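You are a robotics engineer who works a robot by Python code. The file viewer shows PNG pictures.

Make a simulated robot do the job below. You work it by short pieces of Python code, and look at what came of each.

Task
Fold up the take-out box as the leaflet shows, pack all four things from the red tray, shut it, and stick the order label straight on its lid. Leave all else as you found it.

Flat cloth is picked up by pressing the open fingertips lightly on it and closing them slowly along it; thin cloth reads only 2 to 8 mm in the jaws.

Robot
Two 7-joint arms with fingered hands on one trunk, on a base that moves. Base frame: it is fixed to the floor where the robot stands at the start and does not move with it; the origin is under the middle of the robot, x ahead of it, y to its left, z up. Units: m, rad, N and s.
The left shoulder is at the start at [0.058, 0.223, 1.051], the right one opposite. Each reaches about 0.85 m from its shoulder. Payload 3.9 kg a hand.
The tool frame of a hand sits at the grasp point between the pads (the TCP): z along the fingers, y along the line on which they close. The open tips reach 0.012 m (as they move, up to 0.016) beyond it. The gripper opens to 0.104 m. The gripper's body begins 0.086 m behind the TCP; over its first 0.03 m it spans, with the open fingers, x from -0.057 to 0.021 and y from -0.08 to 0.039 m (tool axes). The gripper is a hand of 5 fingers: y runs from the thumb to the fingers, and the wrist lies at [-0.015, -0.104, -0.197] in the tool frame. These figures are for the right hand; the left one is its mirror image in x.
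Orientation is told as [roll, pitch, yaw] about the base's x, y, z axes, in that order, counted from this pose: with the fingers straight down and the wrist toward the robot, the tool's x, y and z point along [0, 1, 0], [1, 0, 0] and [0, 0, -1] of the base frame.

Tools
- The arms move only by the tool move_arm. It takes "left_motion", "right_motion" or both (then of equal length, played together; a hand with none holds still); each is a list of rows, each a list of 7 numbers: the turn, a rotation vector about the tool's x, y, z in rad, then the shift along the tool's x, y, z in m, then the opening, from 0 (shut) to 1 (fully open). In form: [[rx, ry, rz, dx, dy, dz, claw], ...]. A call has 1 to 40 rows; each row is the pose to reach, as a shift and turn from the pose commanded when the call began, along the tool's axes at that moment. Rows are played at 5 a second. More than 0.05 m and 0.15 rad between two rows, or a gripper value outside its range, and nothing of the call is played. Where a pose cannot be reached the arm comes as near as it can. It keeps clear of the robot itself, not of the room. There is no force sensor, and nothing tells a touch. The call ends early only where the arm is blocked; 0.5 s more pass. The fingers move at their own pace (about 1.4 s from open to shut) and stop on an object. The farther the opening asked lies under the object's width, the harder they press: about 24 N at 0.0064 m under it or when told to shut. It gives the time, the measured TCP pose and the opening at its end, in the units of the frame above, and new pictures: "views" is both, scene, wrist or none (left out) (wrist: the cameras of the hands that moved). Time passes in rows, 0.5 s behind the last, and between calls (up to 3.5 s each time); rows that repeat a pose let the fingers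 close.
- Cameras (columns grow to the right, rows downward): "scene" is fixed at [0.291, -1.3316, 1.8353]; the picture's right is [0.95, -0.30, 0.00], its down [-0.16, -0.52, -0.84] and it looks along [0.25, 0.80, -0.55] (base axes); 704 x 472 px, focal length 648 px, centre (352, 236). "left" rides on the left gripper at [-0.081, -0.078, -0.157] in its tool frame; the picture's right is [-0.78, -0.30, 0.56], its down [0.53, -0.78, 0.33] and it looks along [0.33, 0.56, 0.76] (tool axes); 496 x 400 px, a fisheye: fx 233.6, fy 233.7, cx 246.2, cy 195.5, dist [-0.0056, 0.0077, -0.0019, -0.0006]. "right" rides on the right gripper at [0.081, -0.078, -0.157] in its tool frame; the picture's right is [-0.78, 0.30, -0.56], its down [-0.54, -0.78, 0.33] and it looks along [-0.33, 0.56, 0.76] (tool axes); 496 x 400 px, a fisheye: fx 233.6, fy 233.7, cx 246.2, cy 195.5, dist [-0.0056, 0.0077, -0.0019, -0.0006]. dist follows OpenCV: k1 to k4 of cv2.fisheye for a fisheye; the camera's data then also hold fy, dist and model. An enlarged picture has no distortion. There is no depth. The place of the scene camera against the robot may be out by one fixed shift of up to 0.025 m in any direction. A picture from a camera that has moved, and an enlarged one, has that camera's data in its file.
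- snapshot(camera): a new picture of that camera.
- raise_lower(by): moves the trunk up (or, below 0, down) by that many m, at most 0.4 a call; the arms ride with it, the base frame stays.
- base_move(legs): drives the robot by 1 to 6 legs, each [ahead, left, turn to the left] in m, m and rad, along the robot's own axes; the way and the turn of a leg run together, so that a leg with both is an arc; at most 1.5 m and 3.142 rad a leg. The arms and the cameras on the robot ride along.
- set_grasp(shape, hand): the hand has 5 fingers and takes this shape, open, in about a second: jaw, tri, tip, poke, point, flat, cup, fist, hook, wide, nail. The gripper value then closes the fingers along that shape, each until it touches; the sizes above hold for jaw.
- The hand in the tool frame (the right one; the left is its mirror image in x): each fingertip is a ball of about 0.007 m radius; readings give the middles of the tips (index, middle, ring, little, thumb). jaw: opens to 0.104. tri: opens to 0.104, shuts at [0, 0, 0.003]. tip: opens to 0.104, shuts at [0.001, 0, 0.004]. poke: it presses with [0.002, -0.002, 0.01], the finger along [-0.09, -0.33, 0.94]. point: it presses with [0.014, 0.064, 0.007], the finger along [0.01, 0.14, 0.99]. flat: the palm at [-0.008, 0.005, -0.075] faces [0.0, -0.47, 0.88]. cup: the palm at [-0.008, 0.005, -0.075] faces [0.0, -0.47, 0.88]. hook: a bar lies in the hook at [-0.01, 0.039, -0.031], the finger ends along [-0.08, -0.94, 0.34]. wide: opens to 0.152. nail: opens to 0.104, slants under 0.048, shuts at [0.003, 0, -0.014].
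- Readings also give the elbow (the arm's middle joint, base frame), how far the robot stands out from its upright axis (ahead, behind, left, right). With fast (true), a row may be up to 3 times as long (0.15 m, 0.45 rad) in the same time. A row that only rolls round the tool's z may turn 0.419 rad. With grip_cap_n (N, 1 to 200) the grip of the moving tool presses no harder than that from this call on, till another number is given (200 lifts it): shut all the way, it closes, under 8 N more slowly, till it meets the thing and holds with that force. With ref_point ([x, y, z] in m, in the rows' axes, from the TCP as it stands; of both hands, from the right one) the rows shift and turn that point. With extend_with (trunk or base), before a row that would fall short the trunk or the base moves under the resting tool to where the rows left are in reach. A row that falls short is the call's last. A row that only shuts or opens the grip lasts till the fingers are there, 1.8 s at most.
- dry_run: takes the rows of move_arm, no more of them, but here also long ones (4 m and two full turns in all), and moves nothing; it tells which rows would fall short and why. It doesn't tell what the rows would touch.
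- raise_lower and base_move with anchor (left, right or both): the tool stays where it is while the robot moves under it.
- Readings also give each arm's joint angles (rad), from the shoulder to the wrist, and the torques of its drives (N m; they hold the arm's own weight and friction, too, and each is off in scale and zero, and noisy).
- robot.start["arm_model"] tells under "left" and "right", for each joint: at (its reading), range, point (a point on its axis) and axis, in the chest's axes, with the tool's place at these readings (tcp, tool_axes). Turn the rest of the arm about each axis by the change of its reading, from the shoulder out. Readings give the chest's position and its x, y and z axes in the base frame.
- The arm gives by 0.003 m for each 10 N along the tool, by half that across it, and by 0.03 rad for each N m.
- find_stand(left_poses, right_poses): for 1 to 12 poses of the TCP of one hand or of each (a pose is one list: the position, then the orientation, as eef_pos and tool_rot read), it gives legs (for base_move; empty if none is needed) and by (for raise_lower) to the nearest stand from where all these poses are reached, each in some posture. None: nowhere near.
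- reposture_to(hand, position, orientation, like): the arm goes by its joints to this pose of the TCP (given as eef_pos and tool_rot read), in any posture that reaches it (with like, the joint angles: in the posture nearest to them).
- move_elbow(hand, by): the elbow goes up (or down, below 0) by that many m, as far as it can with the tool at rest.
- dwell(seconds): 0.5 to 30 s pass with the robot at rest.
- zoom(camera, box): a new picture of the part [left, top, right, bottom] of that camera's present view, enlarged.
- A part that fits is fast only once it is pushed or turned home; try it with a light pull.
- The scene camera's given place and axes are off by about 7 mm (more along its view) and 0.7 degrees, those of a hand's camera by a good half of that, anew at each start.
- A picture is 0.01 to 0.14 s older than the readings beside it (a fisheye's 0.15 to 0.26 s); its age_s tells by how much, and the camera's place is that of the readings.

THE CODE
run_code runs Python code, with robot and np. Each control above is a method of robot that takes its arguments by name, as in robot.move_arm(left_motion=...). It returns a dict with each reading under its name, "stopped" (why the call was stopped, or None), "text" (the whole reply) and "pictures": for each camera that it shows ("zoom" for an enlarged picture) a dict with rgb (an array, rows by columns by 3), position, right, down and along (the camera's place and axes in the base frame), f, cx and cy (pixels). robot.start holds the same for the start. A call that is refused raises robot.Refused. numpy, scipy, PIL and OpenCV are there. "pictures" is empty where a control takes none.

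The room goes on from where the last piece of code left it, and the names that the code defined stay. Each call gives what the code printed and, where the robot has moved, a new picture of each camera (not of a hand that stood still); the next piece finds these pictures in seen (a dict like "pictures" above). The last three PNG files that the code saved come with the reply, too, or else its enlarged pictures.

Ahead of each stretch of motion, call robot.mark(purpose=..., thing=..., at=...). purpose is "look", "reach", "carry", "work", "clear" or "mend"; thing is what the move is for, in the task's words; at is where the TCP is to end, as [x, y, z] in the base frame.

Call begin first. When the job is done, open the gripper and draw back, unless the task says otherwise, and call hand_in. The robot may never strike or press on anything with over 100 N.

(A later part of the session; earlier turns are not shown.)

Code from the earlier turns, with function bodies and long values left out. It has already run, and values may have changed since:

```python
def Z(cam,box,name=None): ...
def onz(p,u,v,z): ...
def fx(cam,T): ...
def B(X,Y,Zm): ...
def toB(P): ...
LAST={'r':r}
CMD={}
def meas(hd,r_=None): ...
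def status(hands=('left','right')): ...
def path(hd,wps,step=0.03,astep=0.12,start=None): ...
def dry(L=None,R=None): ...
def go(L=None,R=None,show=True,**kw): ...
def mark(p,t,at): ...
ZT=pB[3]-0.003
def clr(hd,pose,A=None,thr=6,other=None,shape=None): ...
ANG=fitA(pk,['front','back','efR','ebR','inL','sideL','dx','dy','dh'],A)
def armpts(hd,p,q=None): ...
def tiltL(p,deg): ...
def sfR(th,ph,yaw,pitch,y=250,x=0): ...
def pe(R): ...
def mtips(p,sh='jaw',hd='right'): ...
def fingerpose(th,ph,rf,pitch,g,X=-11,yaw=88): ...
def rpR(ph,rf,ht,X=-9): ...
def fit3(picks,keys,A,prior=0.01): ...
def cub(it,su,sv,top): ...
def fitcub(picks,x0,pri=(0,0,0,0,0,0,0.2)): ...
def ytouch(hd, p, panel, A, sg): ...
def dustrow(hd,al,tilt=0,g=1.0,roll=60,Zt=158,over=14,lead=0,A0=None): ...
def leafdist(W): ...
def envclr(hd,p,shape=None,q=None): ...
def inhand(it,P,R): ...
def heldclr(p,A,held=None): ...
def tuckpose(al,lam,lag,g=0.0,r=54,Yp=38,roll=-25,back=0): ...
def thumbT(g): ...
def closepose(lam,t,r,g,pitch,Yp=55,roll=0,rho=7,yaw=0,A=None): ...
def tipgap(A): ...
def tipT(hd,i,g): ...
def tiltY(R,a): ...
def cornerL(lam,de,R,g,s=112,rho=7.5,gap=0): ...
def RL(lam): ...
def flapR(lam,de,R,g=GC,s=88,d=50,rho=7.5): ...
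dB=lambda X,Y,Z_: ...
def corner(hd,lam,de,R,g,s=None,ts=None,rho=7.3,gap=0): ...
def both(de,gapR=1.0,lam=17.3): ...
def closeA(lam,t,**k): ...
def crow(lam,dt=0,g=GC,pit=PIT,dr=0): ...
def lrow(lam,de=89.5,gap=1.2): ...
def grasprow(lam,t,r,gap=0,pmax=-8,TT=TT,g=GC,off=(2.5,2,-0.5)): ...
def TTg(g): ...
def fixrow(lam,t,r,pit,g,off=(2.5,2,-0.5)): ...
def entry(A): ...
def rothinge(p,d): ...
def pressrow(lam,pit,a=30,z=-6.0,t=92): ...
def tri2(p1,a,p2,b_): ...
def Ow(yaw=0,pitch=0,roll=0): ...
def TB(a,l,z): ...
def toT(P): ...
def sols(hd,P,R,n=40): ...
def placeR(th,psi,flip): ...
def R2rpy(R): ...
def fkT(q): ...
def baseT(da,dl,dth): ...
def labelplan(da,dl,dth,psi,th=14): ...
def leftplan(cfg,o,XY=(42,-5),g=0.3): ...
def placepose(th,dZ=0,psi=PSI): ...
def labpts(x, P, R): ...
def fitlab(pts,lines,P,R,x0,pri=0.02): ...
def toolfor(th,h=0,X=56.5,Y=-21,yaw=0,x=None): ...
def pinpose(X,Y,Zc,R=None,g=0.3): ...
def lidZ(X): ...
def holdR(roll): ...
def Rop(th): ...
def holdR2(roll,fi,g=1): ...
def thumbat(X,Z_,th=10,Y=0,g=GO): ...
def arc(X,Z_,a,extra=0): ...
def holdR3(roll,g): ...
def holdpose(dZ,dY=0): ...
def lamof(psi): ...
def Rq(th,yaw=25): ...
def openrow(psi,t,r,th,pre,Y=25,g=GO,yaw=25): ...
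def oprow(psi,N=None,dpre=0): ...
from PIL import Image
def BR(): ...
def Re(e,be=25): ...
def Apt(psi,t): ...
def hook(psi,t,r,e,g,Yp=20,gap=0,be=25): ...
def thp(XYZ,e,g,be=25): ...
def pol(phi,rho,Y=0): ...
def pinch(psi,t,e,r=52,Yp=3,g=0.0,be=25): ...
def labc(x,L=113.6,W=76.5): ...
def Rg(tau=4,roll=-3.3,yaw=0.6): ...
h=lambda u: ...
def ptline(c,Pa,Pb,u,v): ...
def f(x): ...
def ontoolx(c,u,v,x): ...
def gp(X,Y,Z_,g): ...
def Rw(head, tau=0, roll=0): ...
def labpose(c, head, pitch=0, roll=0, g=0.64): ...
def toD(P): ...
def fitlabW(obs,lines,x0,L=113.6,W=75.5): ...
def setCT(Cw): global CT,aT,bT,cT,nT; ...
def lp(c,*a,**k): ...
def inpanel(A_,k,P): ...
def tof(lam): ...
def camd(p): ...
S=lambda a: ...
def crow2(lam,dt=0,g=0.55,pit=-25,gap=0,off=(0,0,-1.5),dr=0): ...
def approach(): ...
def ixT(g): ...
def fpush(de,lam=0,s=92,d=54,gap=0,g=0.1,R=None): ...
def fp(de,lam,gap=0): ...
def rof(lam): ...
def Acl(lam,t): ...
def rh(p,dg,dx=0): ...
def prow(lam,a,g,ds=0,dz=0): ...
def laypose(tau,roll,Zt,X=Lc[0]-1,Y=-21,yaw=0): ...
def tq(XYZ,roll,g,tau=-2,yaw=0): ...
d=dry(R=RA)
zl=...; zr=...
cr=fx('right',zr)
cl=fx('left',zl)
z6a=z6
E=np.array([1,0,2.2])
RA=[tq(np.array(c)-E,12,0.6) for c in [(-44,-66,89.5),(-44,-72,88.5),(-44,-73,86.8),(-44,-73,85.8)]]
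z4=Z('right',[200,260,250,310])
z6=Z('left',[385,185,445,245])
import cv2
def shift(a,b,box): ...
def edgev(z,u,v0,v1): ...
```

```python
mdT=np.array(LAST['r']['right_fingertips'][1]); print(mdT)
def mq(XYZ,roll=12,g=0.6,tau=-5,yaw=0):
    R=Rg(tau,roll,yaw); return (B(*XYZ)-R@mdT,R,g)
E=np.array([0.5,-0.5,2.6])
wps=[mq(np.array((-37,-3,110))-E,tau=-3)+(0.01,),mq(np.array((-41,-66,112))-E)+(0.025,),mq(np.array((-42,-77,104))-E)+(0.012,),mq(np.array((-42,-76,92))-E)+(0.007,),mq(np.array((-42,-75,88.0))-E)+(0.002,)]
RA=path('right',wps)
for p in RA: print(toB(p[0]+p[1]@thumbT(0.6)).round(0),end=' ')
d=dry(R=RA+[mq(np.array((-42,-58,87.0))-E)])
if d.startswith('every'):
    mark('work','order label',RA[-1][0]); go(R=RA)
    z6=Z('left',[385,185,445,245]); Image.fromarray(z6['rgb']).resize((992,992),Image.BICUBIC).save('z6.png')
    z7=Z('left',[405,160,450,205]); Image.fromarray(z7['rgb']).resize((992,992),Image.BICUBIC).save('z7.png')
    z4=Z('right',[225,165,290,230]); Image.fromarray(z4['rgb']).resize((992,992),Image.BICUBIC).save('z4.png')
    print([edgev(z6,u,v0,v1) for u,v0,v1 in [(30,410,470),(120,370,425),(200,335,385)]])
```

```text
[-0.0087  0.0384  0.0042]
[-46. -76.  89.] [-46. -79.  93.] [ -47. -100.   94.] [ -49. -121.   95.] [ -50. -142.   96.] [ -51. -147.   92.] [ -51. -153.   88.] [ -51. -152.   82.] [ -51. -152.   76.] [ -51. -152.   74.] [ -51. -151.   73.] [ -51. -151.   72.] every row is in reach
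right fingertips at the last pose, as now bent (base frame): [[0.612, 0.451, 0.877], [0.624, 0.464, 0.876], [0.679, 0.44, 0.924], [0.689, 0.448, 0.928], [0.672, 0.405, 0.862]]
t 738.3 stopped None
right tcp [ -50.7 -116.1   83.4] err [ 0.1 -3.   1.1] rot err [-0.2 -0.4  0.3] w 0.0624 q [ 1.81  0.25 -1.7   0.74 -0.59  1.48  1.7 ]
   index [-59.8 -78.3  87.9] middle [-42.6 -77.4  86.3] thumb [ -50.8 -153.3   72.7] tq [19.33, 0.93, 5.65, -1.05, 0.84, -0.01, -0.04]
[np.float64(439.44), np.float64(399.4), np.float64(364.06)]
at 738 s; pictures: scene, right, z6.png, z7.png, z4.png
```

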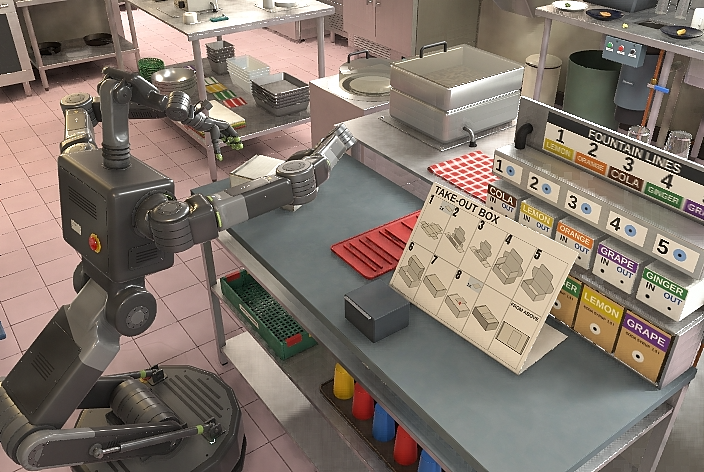

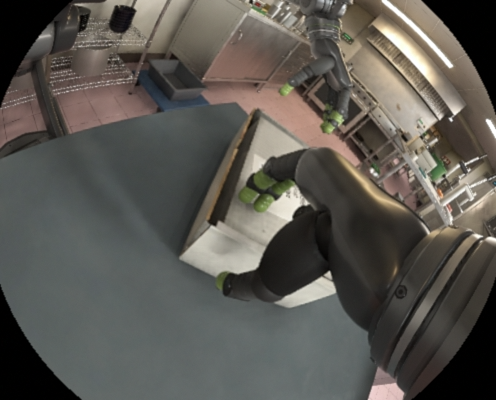

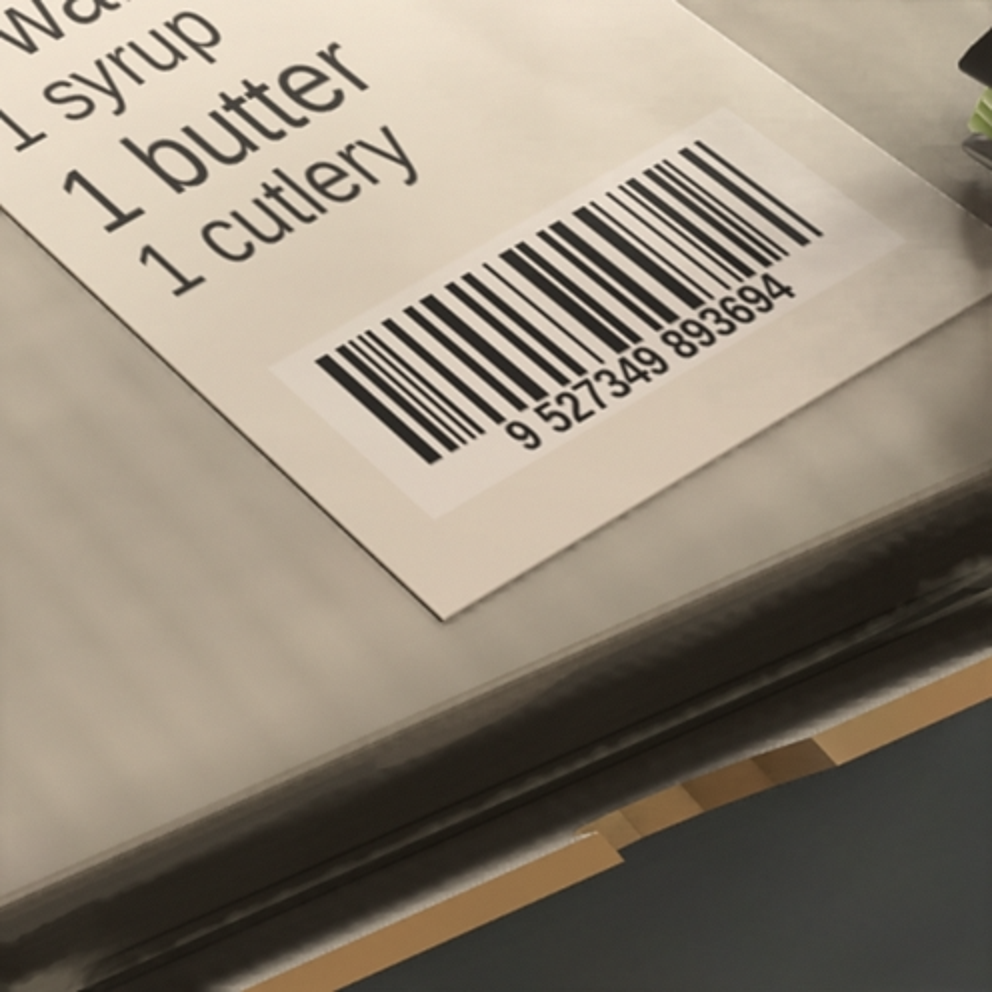

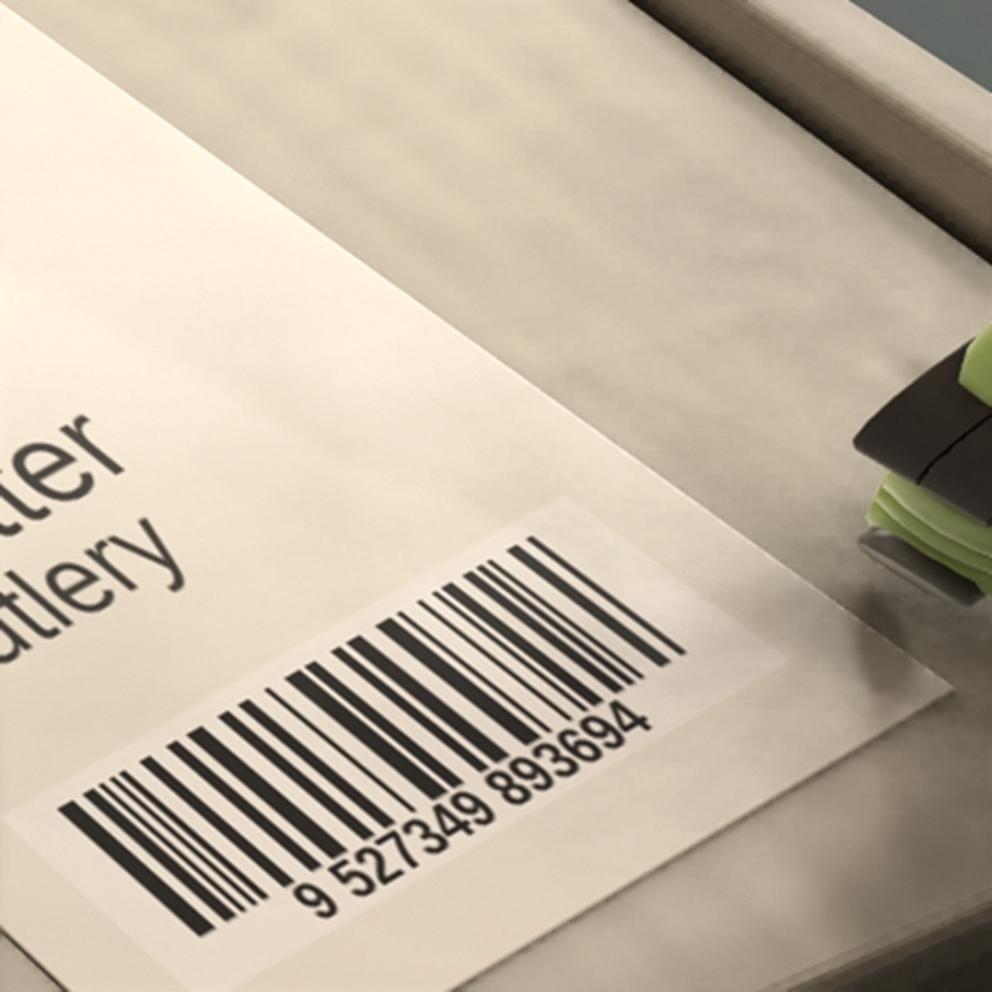

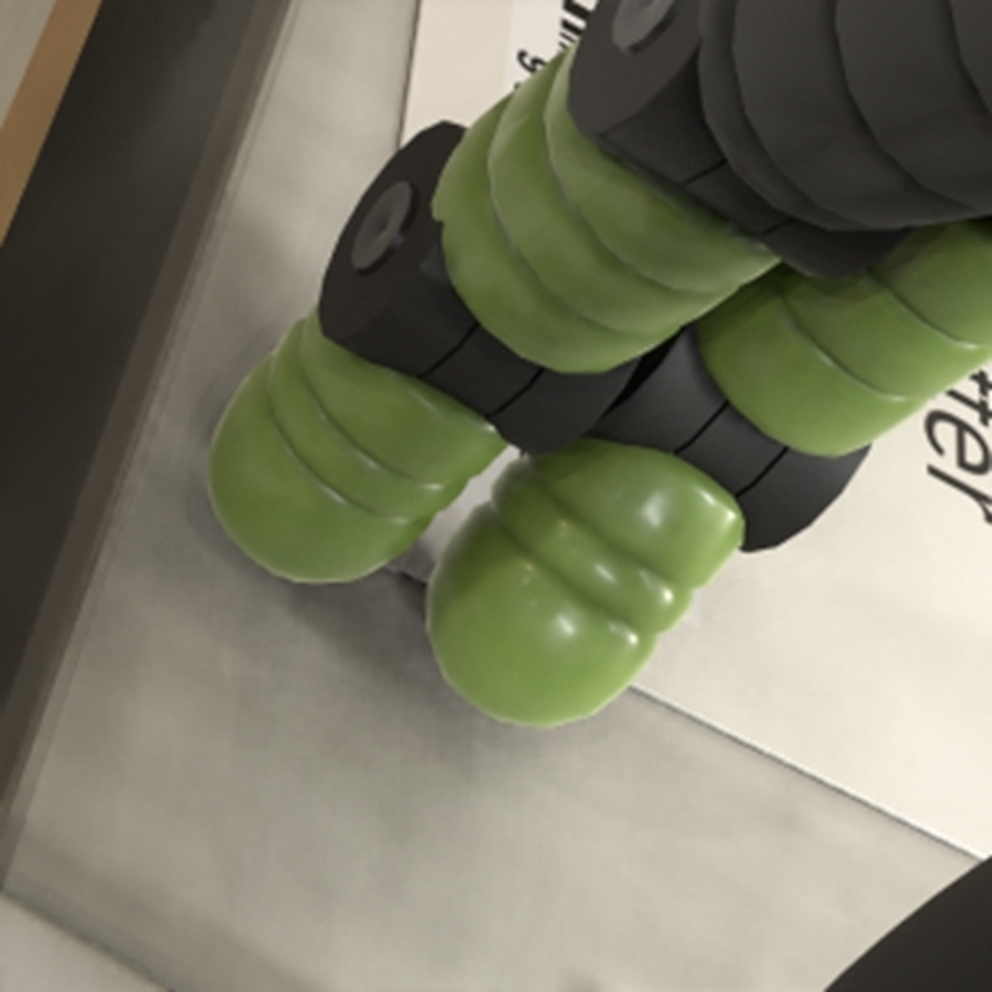

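```python
P,R,g=CMD['right']
RA=[(P+dB(0,y,z),R,g) for y,z in [(1,-1.5),(3.5,-1.7),(6,-1.7),(8.5,-1.7),(11,-1.7),(13,-1.7)]]
go(R=RA)
zl=Z('left',[320,120,450,240]); Image.fromarray(zl['rgb']).resize((992,992),Image.BICUBIC).save('zl.png')
z7=Z('left',[405,160,450,205]); Image.fromarray(z7['rgb']).resize((992,992),Image.BICUBIC).save('z7.png')
```

```text
t 740.0 stopped None
right tcp [ -50.7 -101.8   82.3] err [ 0.1 -1.8  1.7] rot err [-0.1 -0.4  0.3] w 0.0621 q [ 1.81  0.24 -1.7   0.76 -0.59  1.46  1.72]
   index [-59.8 -64.   86.8] middle [-42.6 -63.2  85.2] thumb [ -50.8 -139.1   71.6] tq [19.54, 0.7, 5.41, -1.17, 0.76, -0.01, 0.02]
at 740 s; pictures: scene, right, zl.png, z7.png
```

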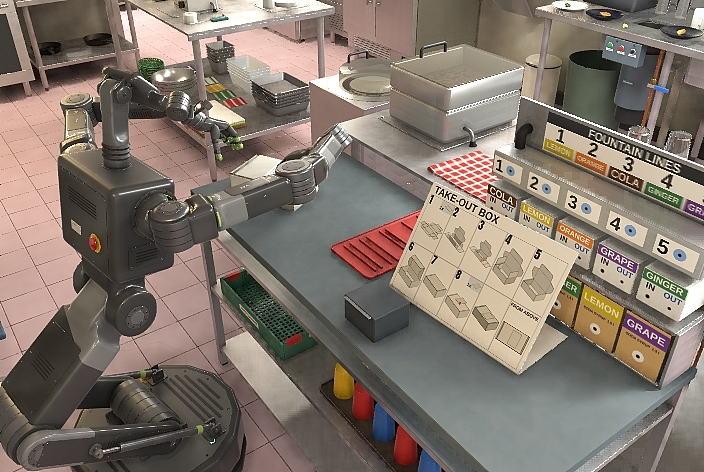

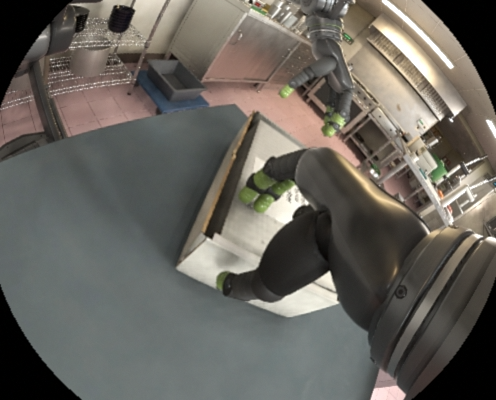

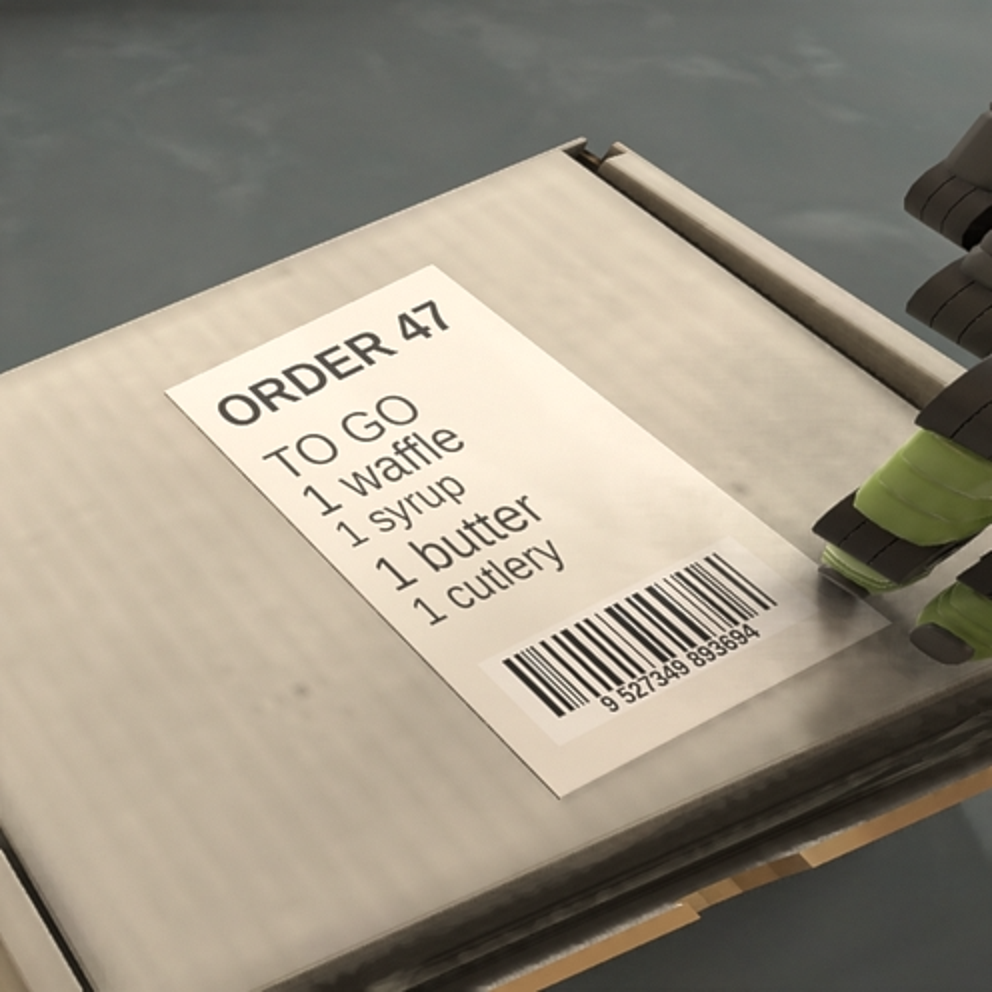

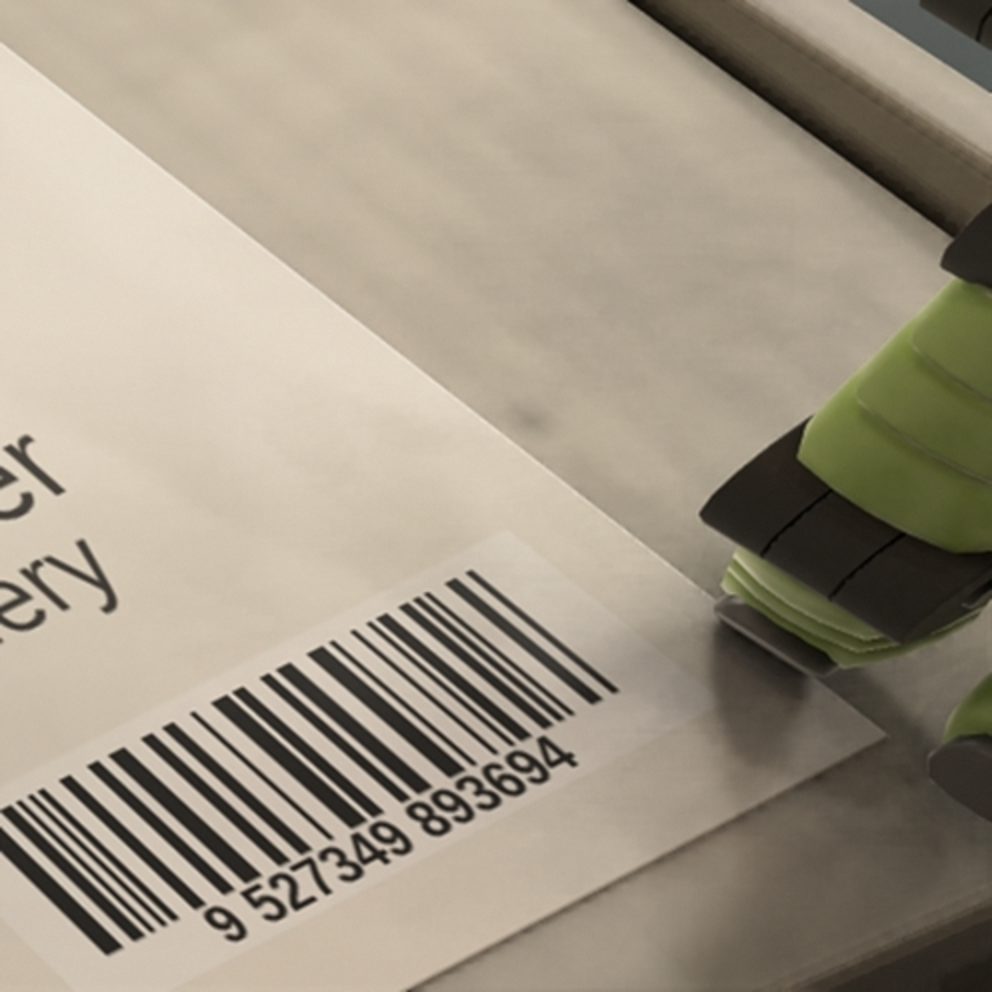

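```python
def lidplane(c,u,v,dz=0):
    P=toB(onz(c,u,v,ZT+0.080))
    for _ in range(3): P=toB(onz(c,u,v,ZT+(79.8+dz+0.018*(P[0]-7))/1000))
    return P
def labyaw(c,pts):
    Q=[lidplane(c,h(u),h(v),0.6) for u,v in pts]
    a=Q[0]+Q[1]-Q[2]-Q[3]; b=Q[0]+Q[2]-Q[1]-Q[3]
    print(np.round(Q,1)[:,:2].tolist(),'centre',np.mean(Q,0).round(1),'yaw',np.degrees(np.arctan2(a[1],a[0])).round(2),np.degrees(np.arctan2(-b[0],b[1])).round(2))
cl=fx('left',zl)
labyaw(cl,[(180,393),(440,258),(605,791),(920,603)])
labyaw(cl,[(163,390),(432,264),(561,799),(892,623)])
for pts in [[(262,985),(900,695)],[(0,373),(560,147)],[(0,822),(88,985)],[(565,153),(915,403)]]:
    q=[lidplane(cl,h(u),h(v)) for u,v in pts]; d_=q[1]-q[0]; ang=np.degrees(np.arctan2(d_[1],d_[0])); print(np.round(q,1)[:,:2].tolist(),round((ang+45)%90-45,2))
```

```text
[[54.4, 17.6], [61.5, -58.3], [-59.3, 7.7], [-51.9, -67.5]] centre [  1.2 -25.1  80.3] yaw 4.82 5.49
[[57.0, 20.4], [60.8, -55.5], [-57.5, 15.3], [-53.1, -60.0]] centre [  1.8 -19.9  80.3] yaw 2.42 3.13
[[-65.2, 82.1], [-64.5, -49.7]] 0.32
[[80.3, 50.0], [79.1, -107.9]] -0.46
[[-20.9, 108.1], [-53.9, 109.4]] -2.17
[[76.7, -107.2], [-16.6, -106.3]] -0.58
at 740 s; pictures: none, as the robot has not moved
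```

```python
P,R,g=CMD['right']
RA=[(P+dB(0,y,0),R,g) for y in (2.5,5,7.5)]
go(R=RA)
zl=Z('left',[320,120,450,240]); Image.fromarray(zl['rgb']).resize((992,992),Image.BICUBIC).save('zl.png')
```

```text
t 741.0 stopped None
right tcp [-51.6 -94.   82.7] err [-0.8 -1.4  2.1] rot err [-0.2 -0.3  0.3] w 0.0628 q [ 1.81  0.24 -1.7   0.78 -0.59  1.44  1.73]
   index [-60.7 -56.2  87.3] middle [-44.3 -54.7  86.4] thumb [ -51.8 -131.2   72. ] tq [19.67, 1.2, 5.72, -1.31, 0.76, -0.08, 0.07]
at 741 s; pictures: scene, right, zl.png
```

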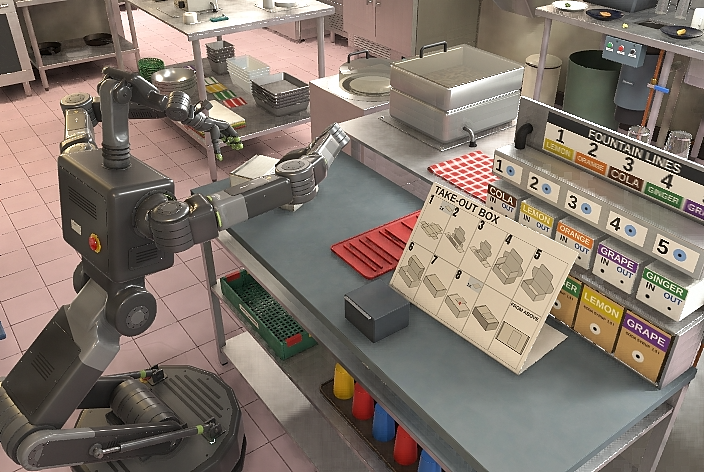

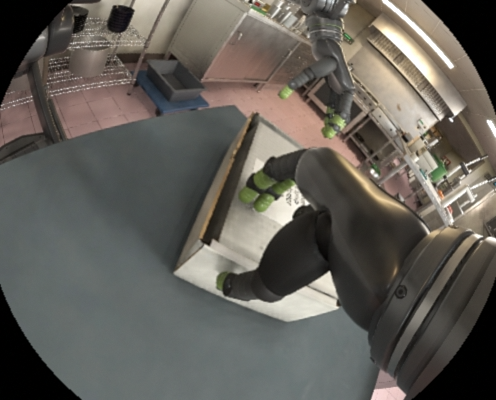

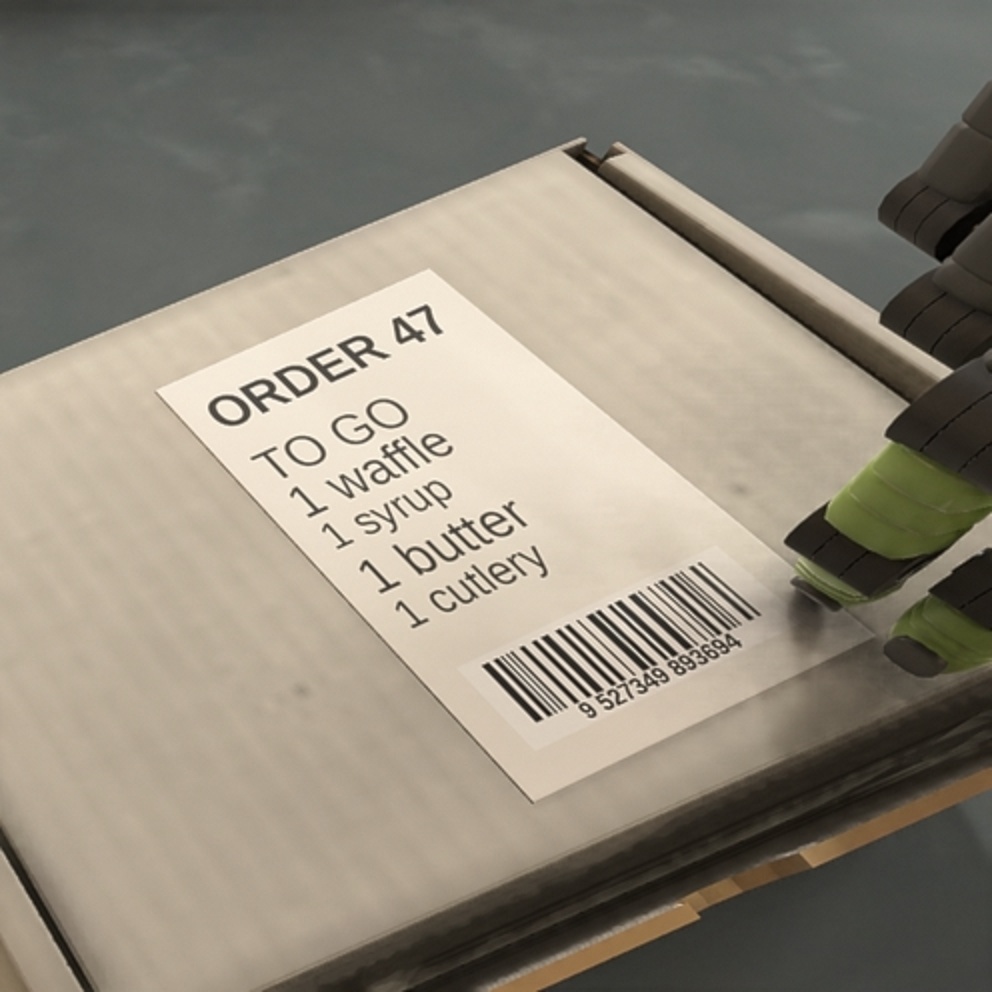

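```python
cl=fx('left',zl)
labyaw(cl,[(155,390),(428,268),(534,804),(876,636)])
zl2=Z('left',[260,110,470,320]); c2=fx('left',zl2)
# rectify onto the lid plane and measure edge directions
from scipy.ndimage import map_coordinates, gaussian_filter
def rect(c,z,dz=0.3,res=0.25):
    Xs=np.arange(90,-90,-res); Ys=np.arange(125,-125,-res); XX,YY=np.meshgrid(Xs,Ys,indexing='ij')
    ZZ=79.8+dz+0.018*(XX-7); Pw=B(0,0,0)+np.stack([XX,YY,ZZ],-1)@BR().T/1000
    d=Pw-np.array(c['position']); zc=d@np.array(c['along']); u=c['cx']+c['f']*(d@np.array(c['right']))/zc; v=c['cy']+c['f']*(d@np.array(c['down']))/zc
    im=np.stack([map_coordinates(z['rgb'][...,k].astype(float),[v,u],order=1) for k in range(3)],-1); return im.astype(np.uint8),Xs,Ys
im,Xs,Ys=rect(c2,zl2); Image.fromarray(im).save('rect.png')
```

```text
[[57.8, 22.0], [60.1, -53.8], [-56.6, 20.0], [-54.0, -55.4]] centre [  1.8 -16.8  80.3] yaw 0.9 1.81
at 741 s; pictures: rect.png
```

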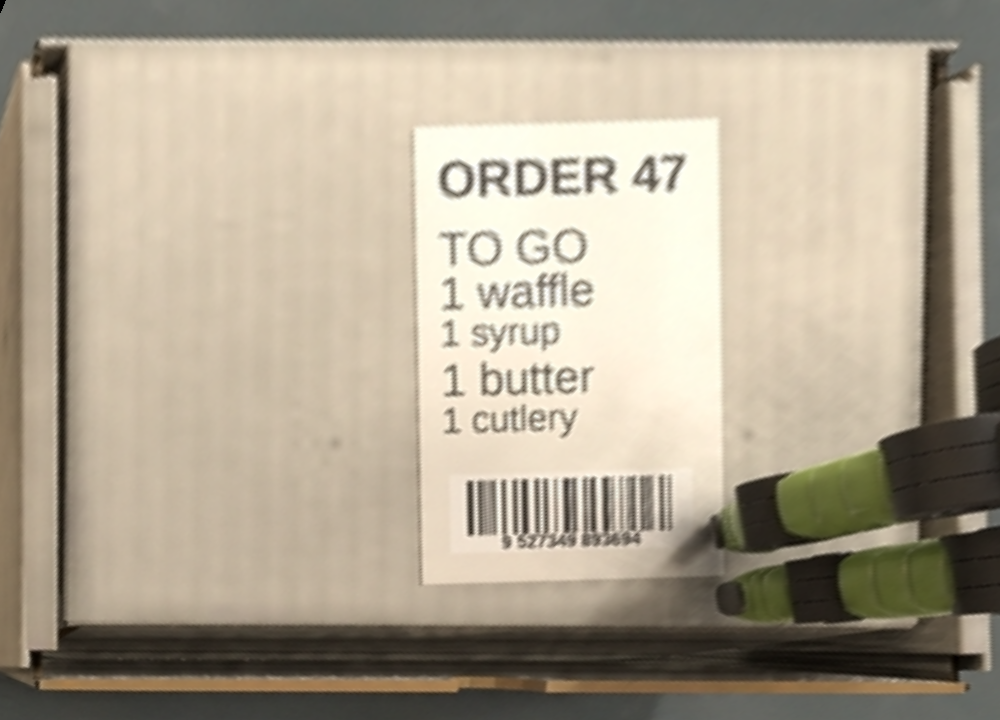

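```python
def pq(X,Zc,Y=-17,g=0.95,tau=8,roll=8,yaw=-22):
    R=Rg(tau,roll,yaw); return (B(X,Y,Zc)-R@thumbT(g),R,g)
P,R,g=CMD['right']
wps=[(P+dB(0,-4,8),R,0.6,0.008),(P+dB(0,-2,32),R,0.6,0.016),pq(-25,108,-70,0.8,2,10,-10)+(0.03,),pq(2,102,-20)+(0.03,),pq(2,90)+(0.007,)]
RA=path('right',wps); print(len(RA))
pl=(*meas('left')[:2],0.85)
for p in RA: print(toB(p[0]+p[1]@thumbT(p[2])).round(0),toB(p[0]+p[1]@ixT(p[2])).round(0),clr('right',p,ANG,thr=6,other=pl))
for p in (pq(2,80),pq(44,82),pq(-40,78)): print(toB(p[0]+p[1]@ixT(p[2])).round(0),toB(p[0]+p[1]@np.array([-0.009,0.056,0.004])).round(0),clr('right',p,ANG,thr=6,other=pl))
d=dry(R=RA+[pq(2,80),pq(44,82),pq(2,90),pq(-40,78)])
```

```text
12
[ -51. -132.   74.] [-60. -57.  89.] {'lid': 'middle_tip -1, index_tip 1, ring_tip 1', 'tuck': 'index_tip 3', 'sideR': 'thumb_tip 5', 'rimR': 'thumb_tip 6'}
[ -51. -134.   78.] [-60. -59.  93.] {'lid': 'middle_tip 3, index_tip 5, ring_tip 5'}
[ -51. -133.   90.] [-60. -58. 105.] {}
[ -51. -132.  102.] [-60. -57. 117.] {}
[ -42. -112.  104.] [-46. -28. 119.] {}
[-33. -91. 106.] [-31.  -1. 121.] {}
[-25. -70. 108.] [-17.  27. 123.] {}
[-16. -54. 106.] [  1.  48. 120.] {}
[ -7. -37. 104.] [ 19.  68. 117.] {}
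[  2. -20. 102.] [ 37.  88. 115.] {}
[  2. -18.  96.] [ 37.  90. 109.] {}
[  2. -17.  90.] [ 37.  91. 103.] {'lid': 'thumb_tip 1'}
[37. 91. 93.] [53. 84. 95.] {'lid': 'thumb_tip -9, index_tip 5'}
[79. 91. 95.] [95. 84. 97.] {'lid': 'thumb_tip -7'}
[-5. 91. 91.] [11. 84. 93.] {'lid': 'thumb_tip -9, index_tip 3, middle_tip 4'}
every row is in reach
right fingertips at the last pose, as now bent (base frame): [[0.549, 0.577, 0.879], [0.564, 0.584, 0.882], [0.594, 0.538, 0.937], [0.605, 0.541, 0.944], [0.588, 0.511, 0.871]]
at 741 s; pictures: scene
```

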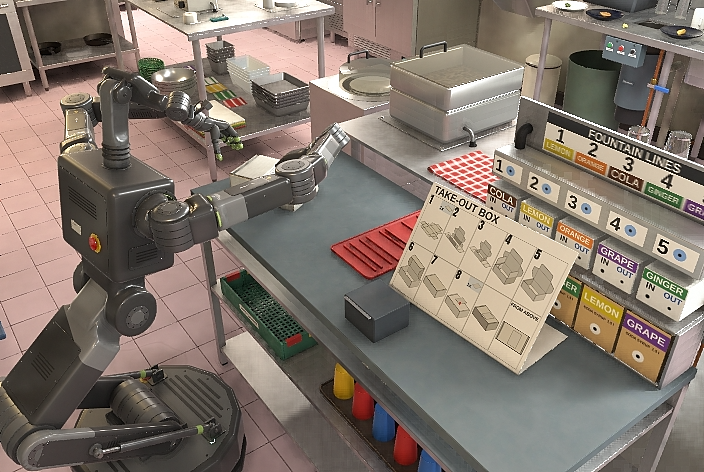

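```python
RA[0]=(P+dB(0,0,4),R,0.6); RA[1]=(P+dB(0,-1,10),R,0.6)
RB=RA+[pq(2,z) for z in (87,85,83,81,79.5,79.5,79.5)]
mark('work','order label',RB[-1][0]); go(R=RB)
zl=Z('left',[300,120,470,280]); Image.fromarray(zl['rgb']).resize((992,992),Image.BICUBIC).save('zl.png')
zr=Z('right',[130,170,330,380]); Image.fromarray(zr['rgb']).resize((992,992),Image.BICUBIC).save('zr.png')
zs=Z('scene',[225,135,330,215],'zs.png')
```

```text
t 745.4 stopped None
right tcp [21.4 36.  94.8] err [-1.5  0.4  5.3] rot err [-0.4 -0.4  0.5] w 0.097 q [ 1.96  0.06 -1.89  1.   -0.75  0.76  2.25]
   index [33.5 87.7 96. ] middle [50.9 86.  99.4] thumb [  2.  -17.6  85.5] tq [14.24, 1.99, 3.57, -2.35, -0.05, 0.03, 0.02]
at 745 s; pictures: scene, right, zl.png, zr.png, zs.png
```

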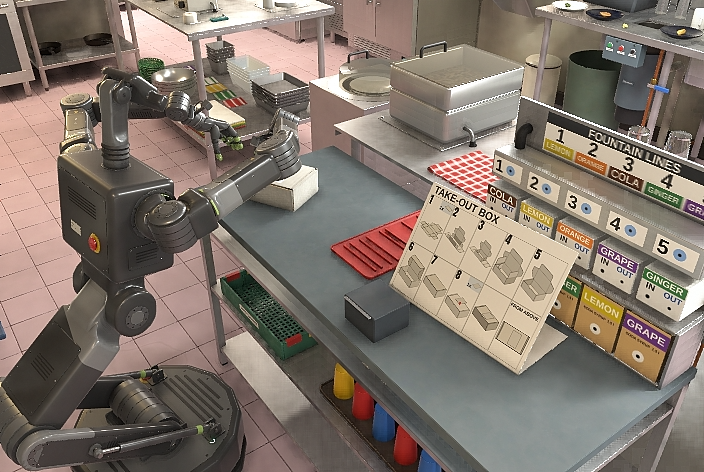

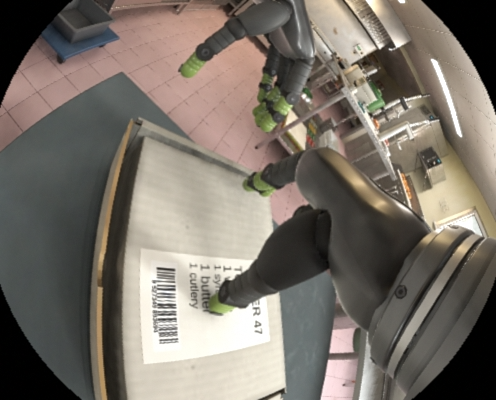

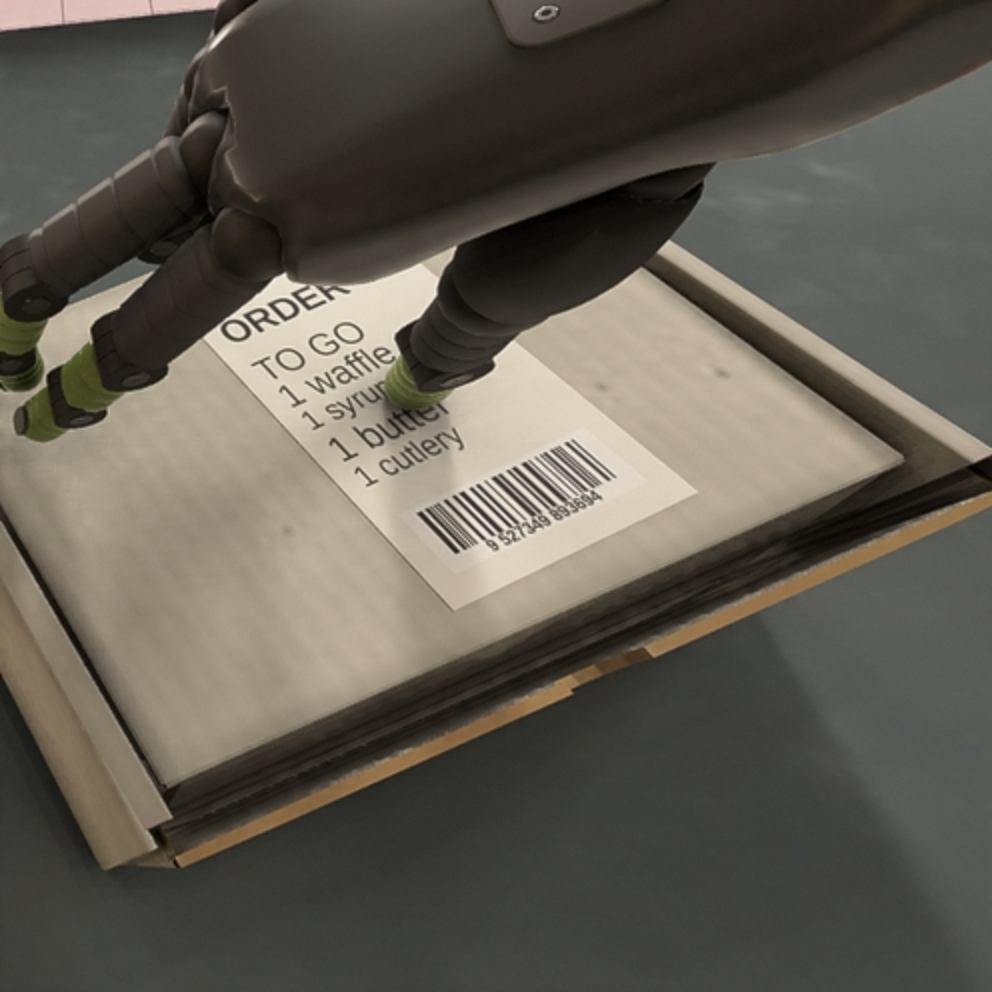

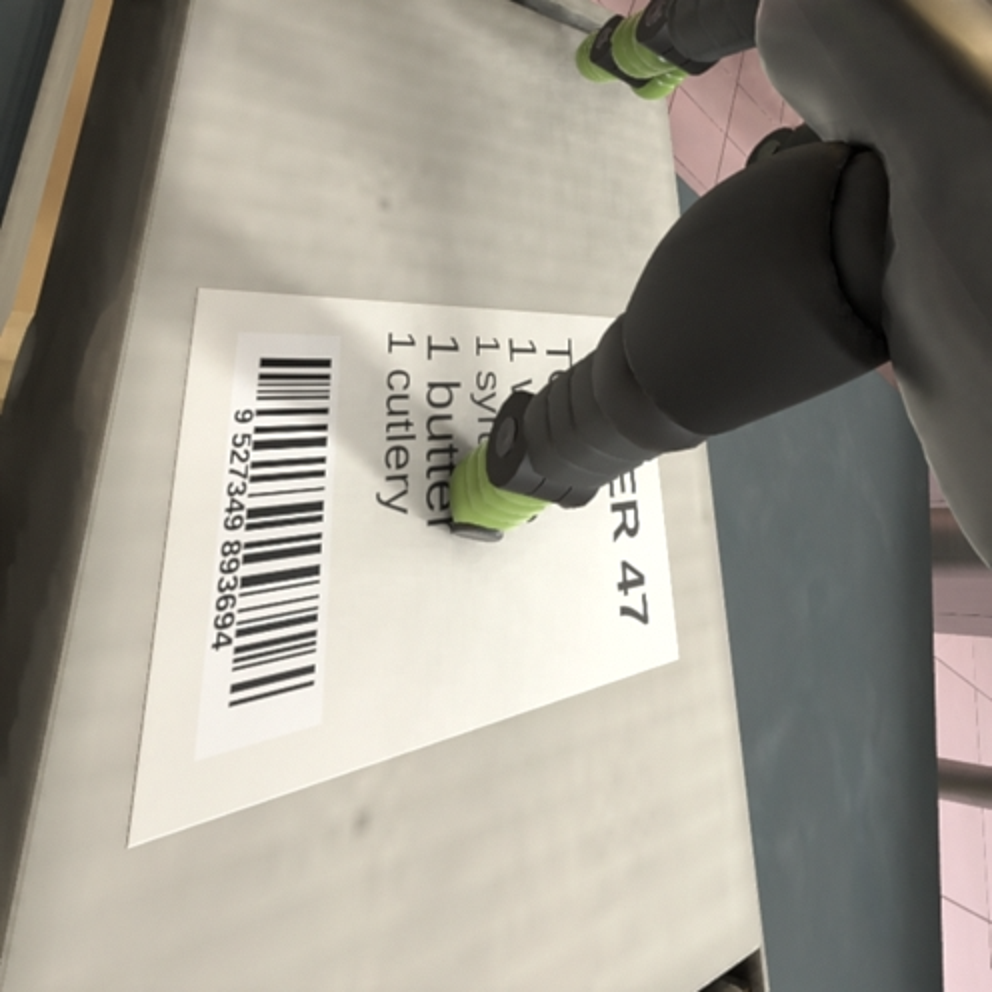

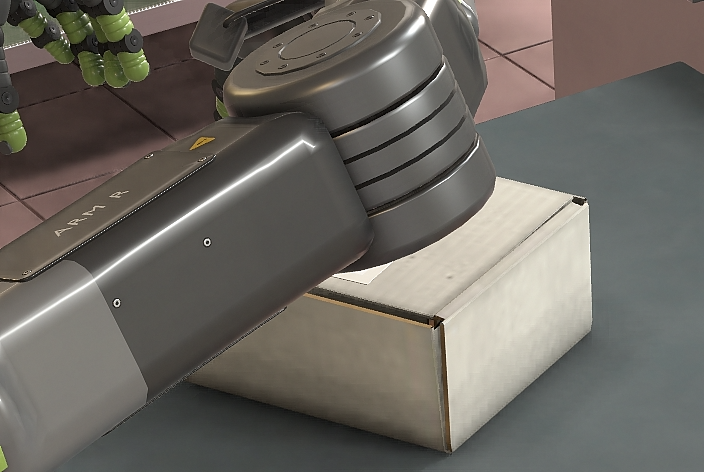

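```python
RB=[pq(2,78),pq(2,78),pq(2,84),pq(6,91),pq(24,96),pq(42,93),pq(44,87),pq(44,83),pq(44,80),pq(44,80),pq(44,80),pq(44,86),pq(38,94),pq(15,98),pq(-12,97),pq(-36,92),pq(-40,85),pq(-40,80),pq(-40,76.5),pq(-40,76.5),pq(-40,76.5),pq(-40,82),pq(-40,90),pq(-42,100,-22)]
d=dry(R=RB)
if d.startswith('every'):
    mark('work','order label',RB[-1][0]); go(R=RB)
    zl=Z('left',[300,120,470,280]); Image.fromarray(zl['rgb']).resize((992,992),Image.BICUBIC).save('zl.png')
    zr=Z('right',[130,170,330,380]); Image.fromarray(zr['rgb']).resize((992,992),Image.BICUBIC).save('zr.png')
    zs=Z('scene',[225,135,330,215],'zs.png')
```

```text
every row is in reach
right fingertips at the last pose, as now bent (base frame): [[0.546, 0.585, 0.902], [0.559, 0.596, 0.906], [0.596, 0.533, 0.959], [0.607, 0.536, 0.966], [0.599, 0.489, 0.891]]
t 750.7 stopped None
right tcp [-22.3  28.1 111. ] err [-1.3 -2.5  1. ] rot err [-0.  -0.   0.5] w 0.0981 q [ 2.    0.21 -1.83  1.28 -0.92  0.71  2.44]
   index [-10.2  79.8 112.7] middle [  7.1  78.1 116.1] thumb [-42.  -23.4 101.4] tq [18.37, 0.79, 7.62, -3.06, 0.27, -0.6, 0.1]
at 751 s; pictures: scene, right, zl.png, zr.png, zs.png
```

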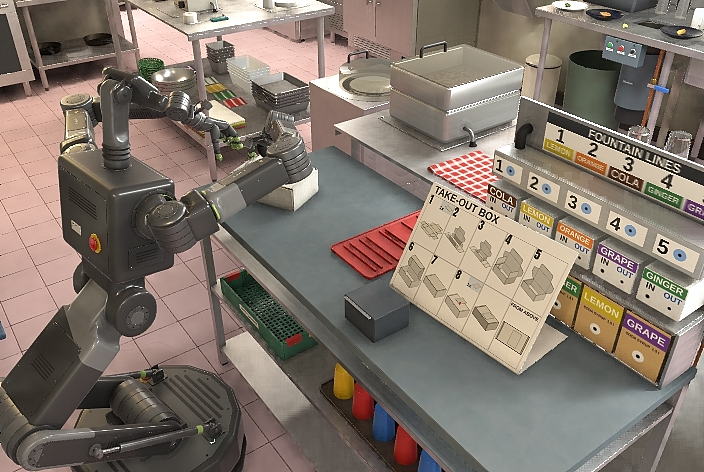

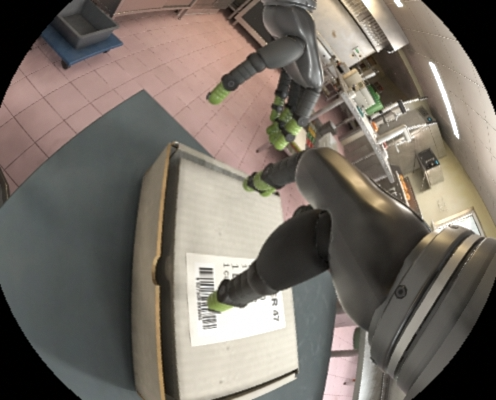

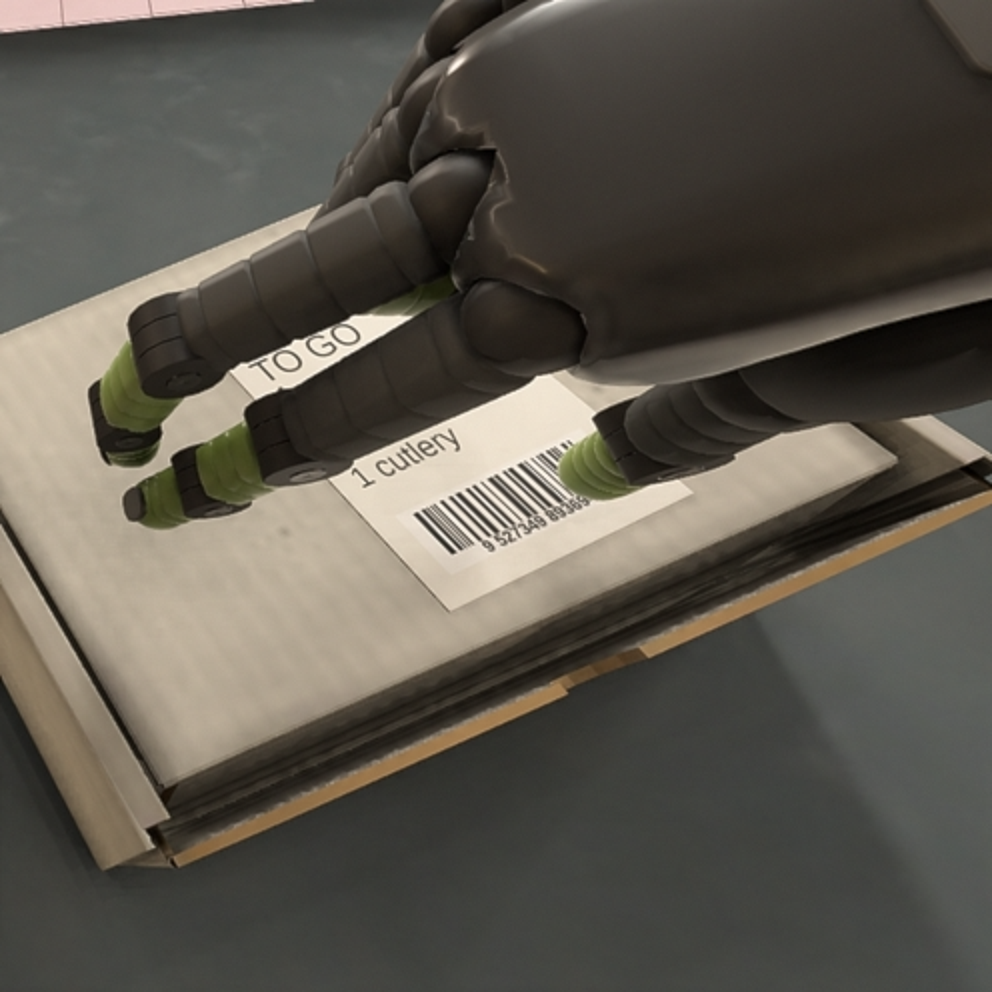

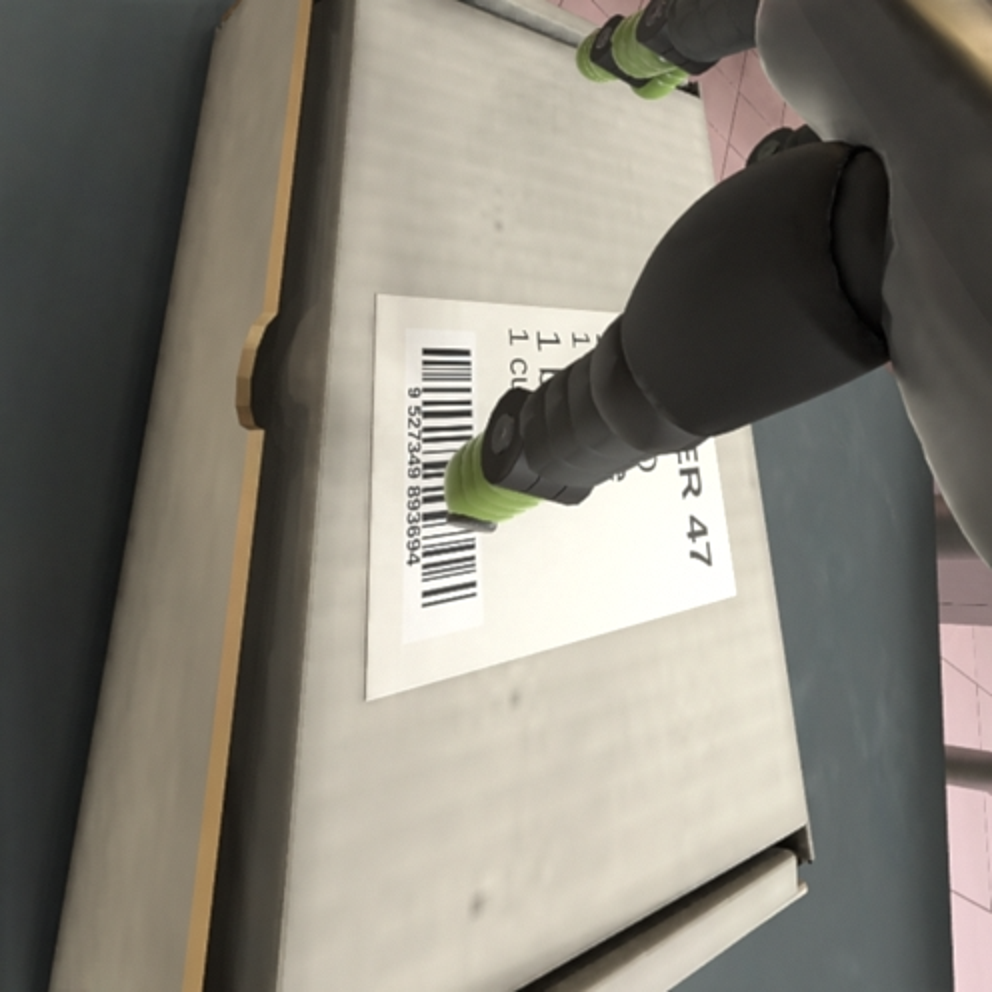

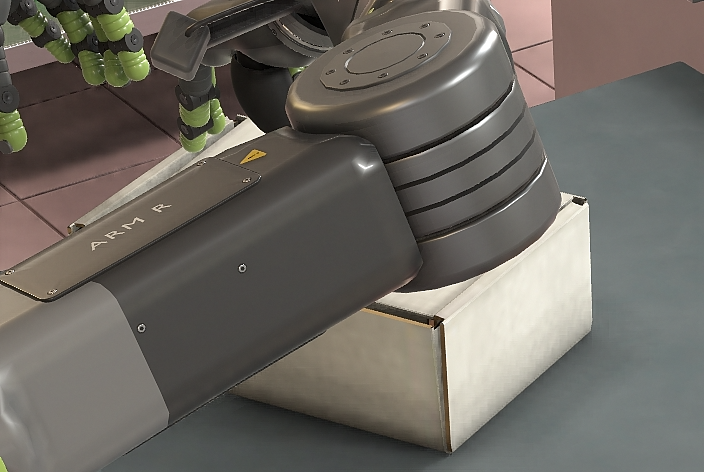

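```python
cr=fx('right',zr); cl=fx('left',zl)
for nm,a,b in [('NL',(376,293),(449,611)),('NR',(366,700),(694,492))]:
    o=tri2(cr,(h(a[0]),h(a[1])),cl,(h(b[0]),h(b[1]))); print(nm,toB(o[0]).round(1),o[1])
for z in (74,75,76,77): print(z,[toB(onz(cl,h(u),h(v),ZT+z/1000)).round(1)[:2].tolist() for u,v in [(449,611),(694,492),(167,787),(899,460)]])
status(('left',))
```

```text
NL [-55.2  19.2  78.5] 1.2
NR [-52.8 -56.9  78.7] 1.6
74 [[-55.3, 16.5], [-53.0, -60.9], [-65.8, 106.5], [-65.9, -109.4]]
75 [[-55.4, 17.2], [-53.1, -59.9], [-65.8, 106.8], [-65.9, -108.1]]
76 [[-55.5, 17.9], [-53.2, -58.8], [-65.9, 107.1], [-66.0, -106.8]]
77 [[-55.6, 18.6], [-53.3, -57.8], [-65.9, 107.3], [-66.0, -105.6]]
t 750.7 stopped None
left tcp [ -1.3 167.5 114.6] err [ 2.2 -0.6 -0.4] rot err [-0.1 -0.2 -0.2] w 0.0887 q [ 1.98  1.18 -1.7   2.    1.23 -0.98  1.36]
   index [ 49.1 158.2 111.5] middle [ 50.2 172.6 105.9] thumb [-54.5 168.6 112.4] tq [8.4, -2.8, 4.96, -0.04, -0.29, 0.55, -0.01]
at 751 s; pictures: none, as the robot has not moved
```

```python
zl2=Z('left',[260,110,470,320]); Image.fromarray(zl2['rgb']).resize((992,992),Image.BICUBIC).save('zl2.png')
zs=Z('scene',[278,178,302,198],'zs.png')
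```

```text
at 751 s; pictures: zl2.png, zs.png
```

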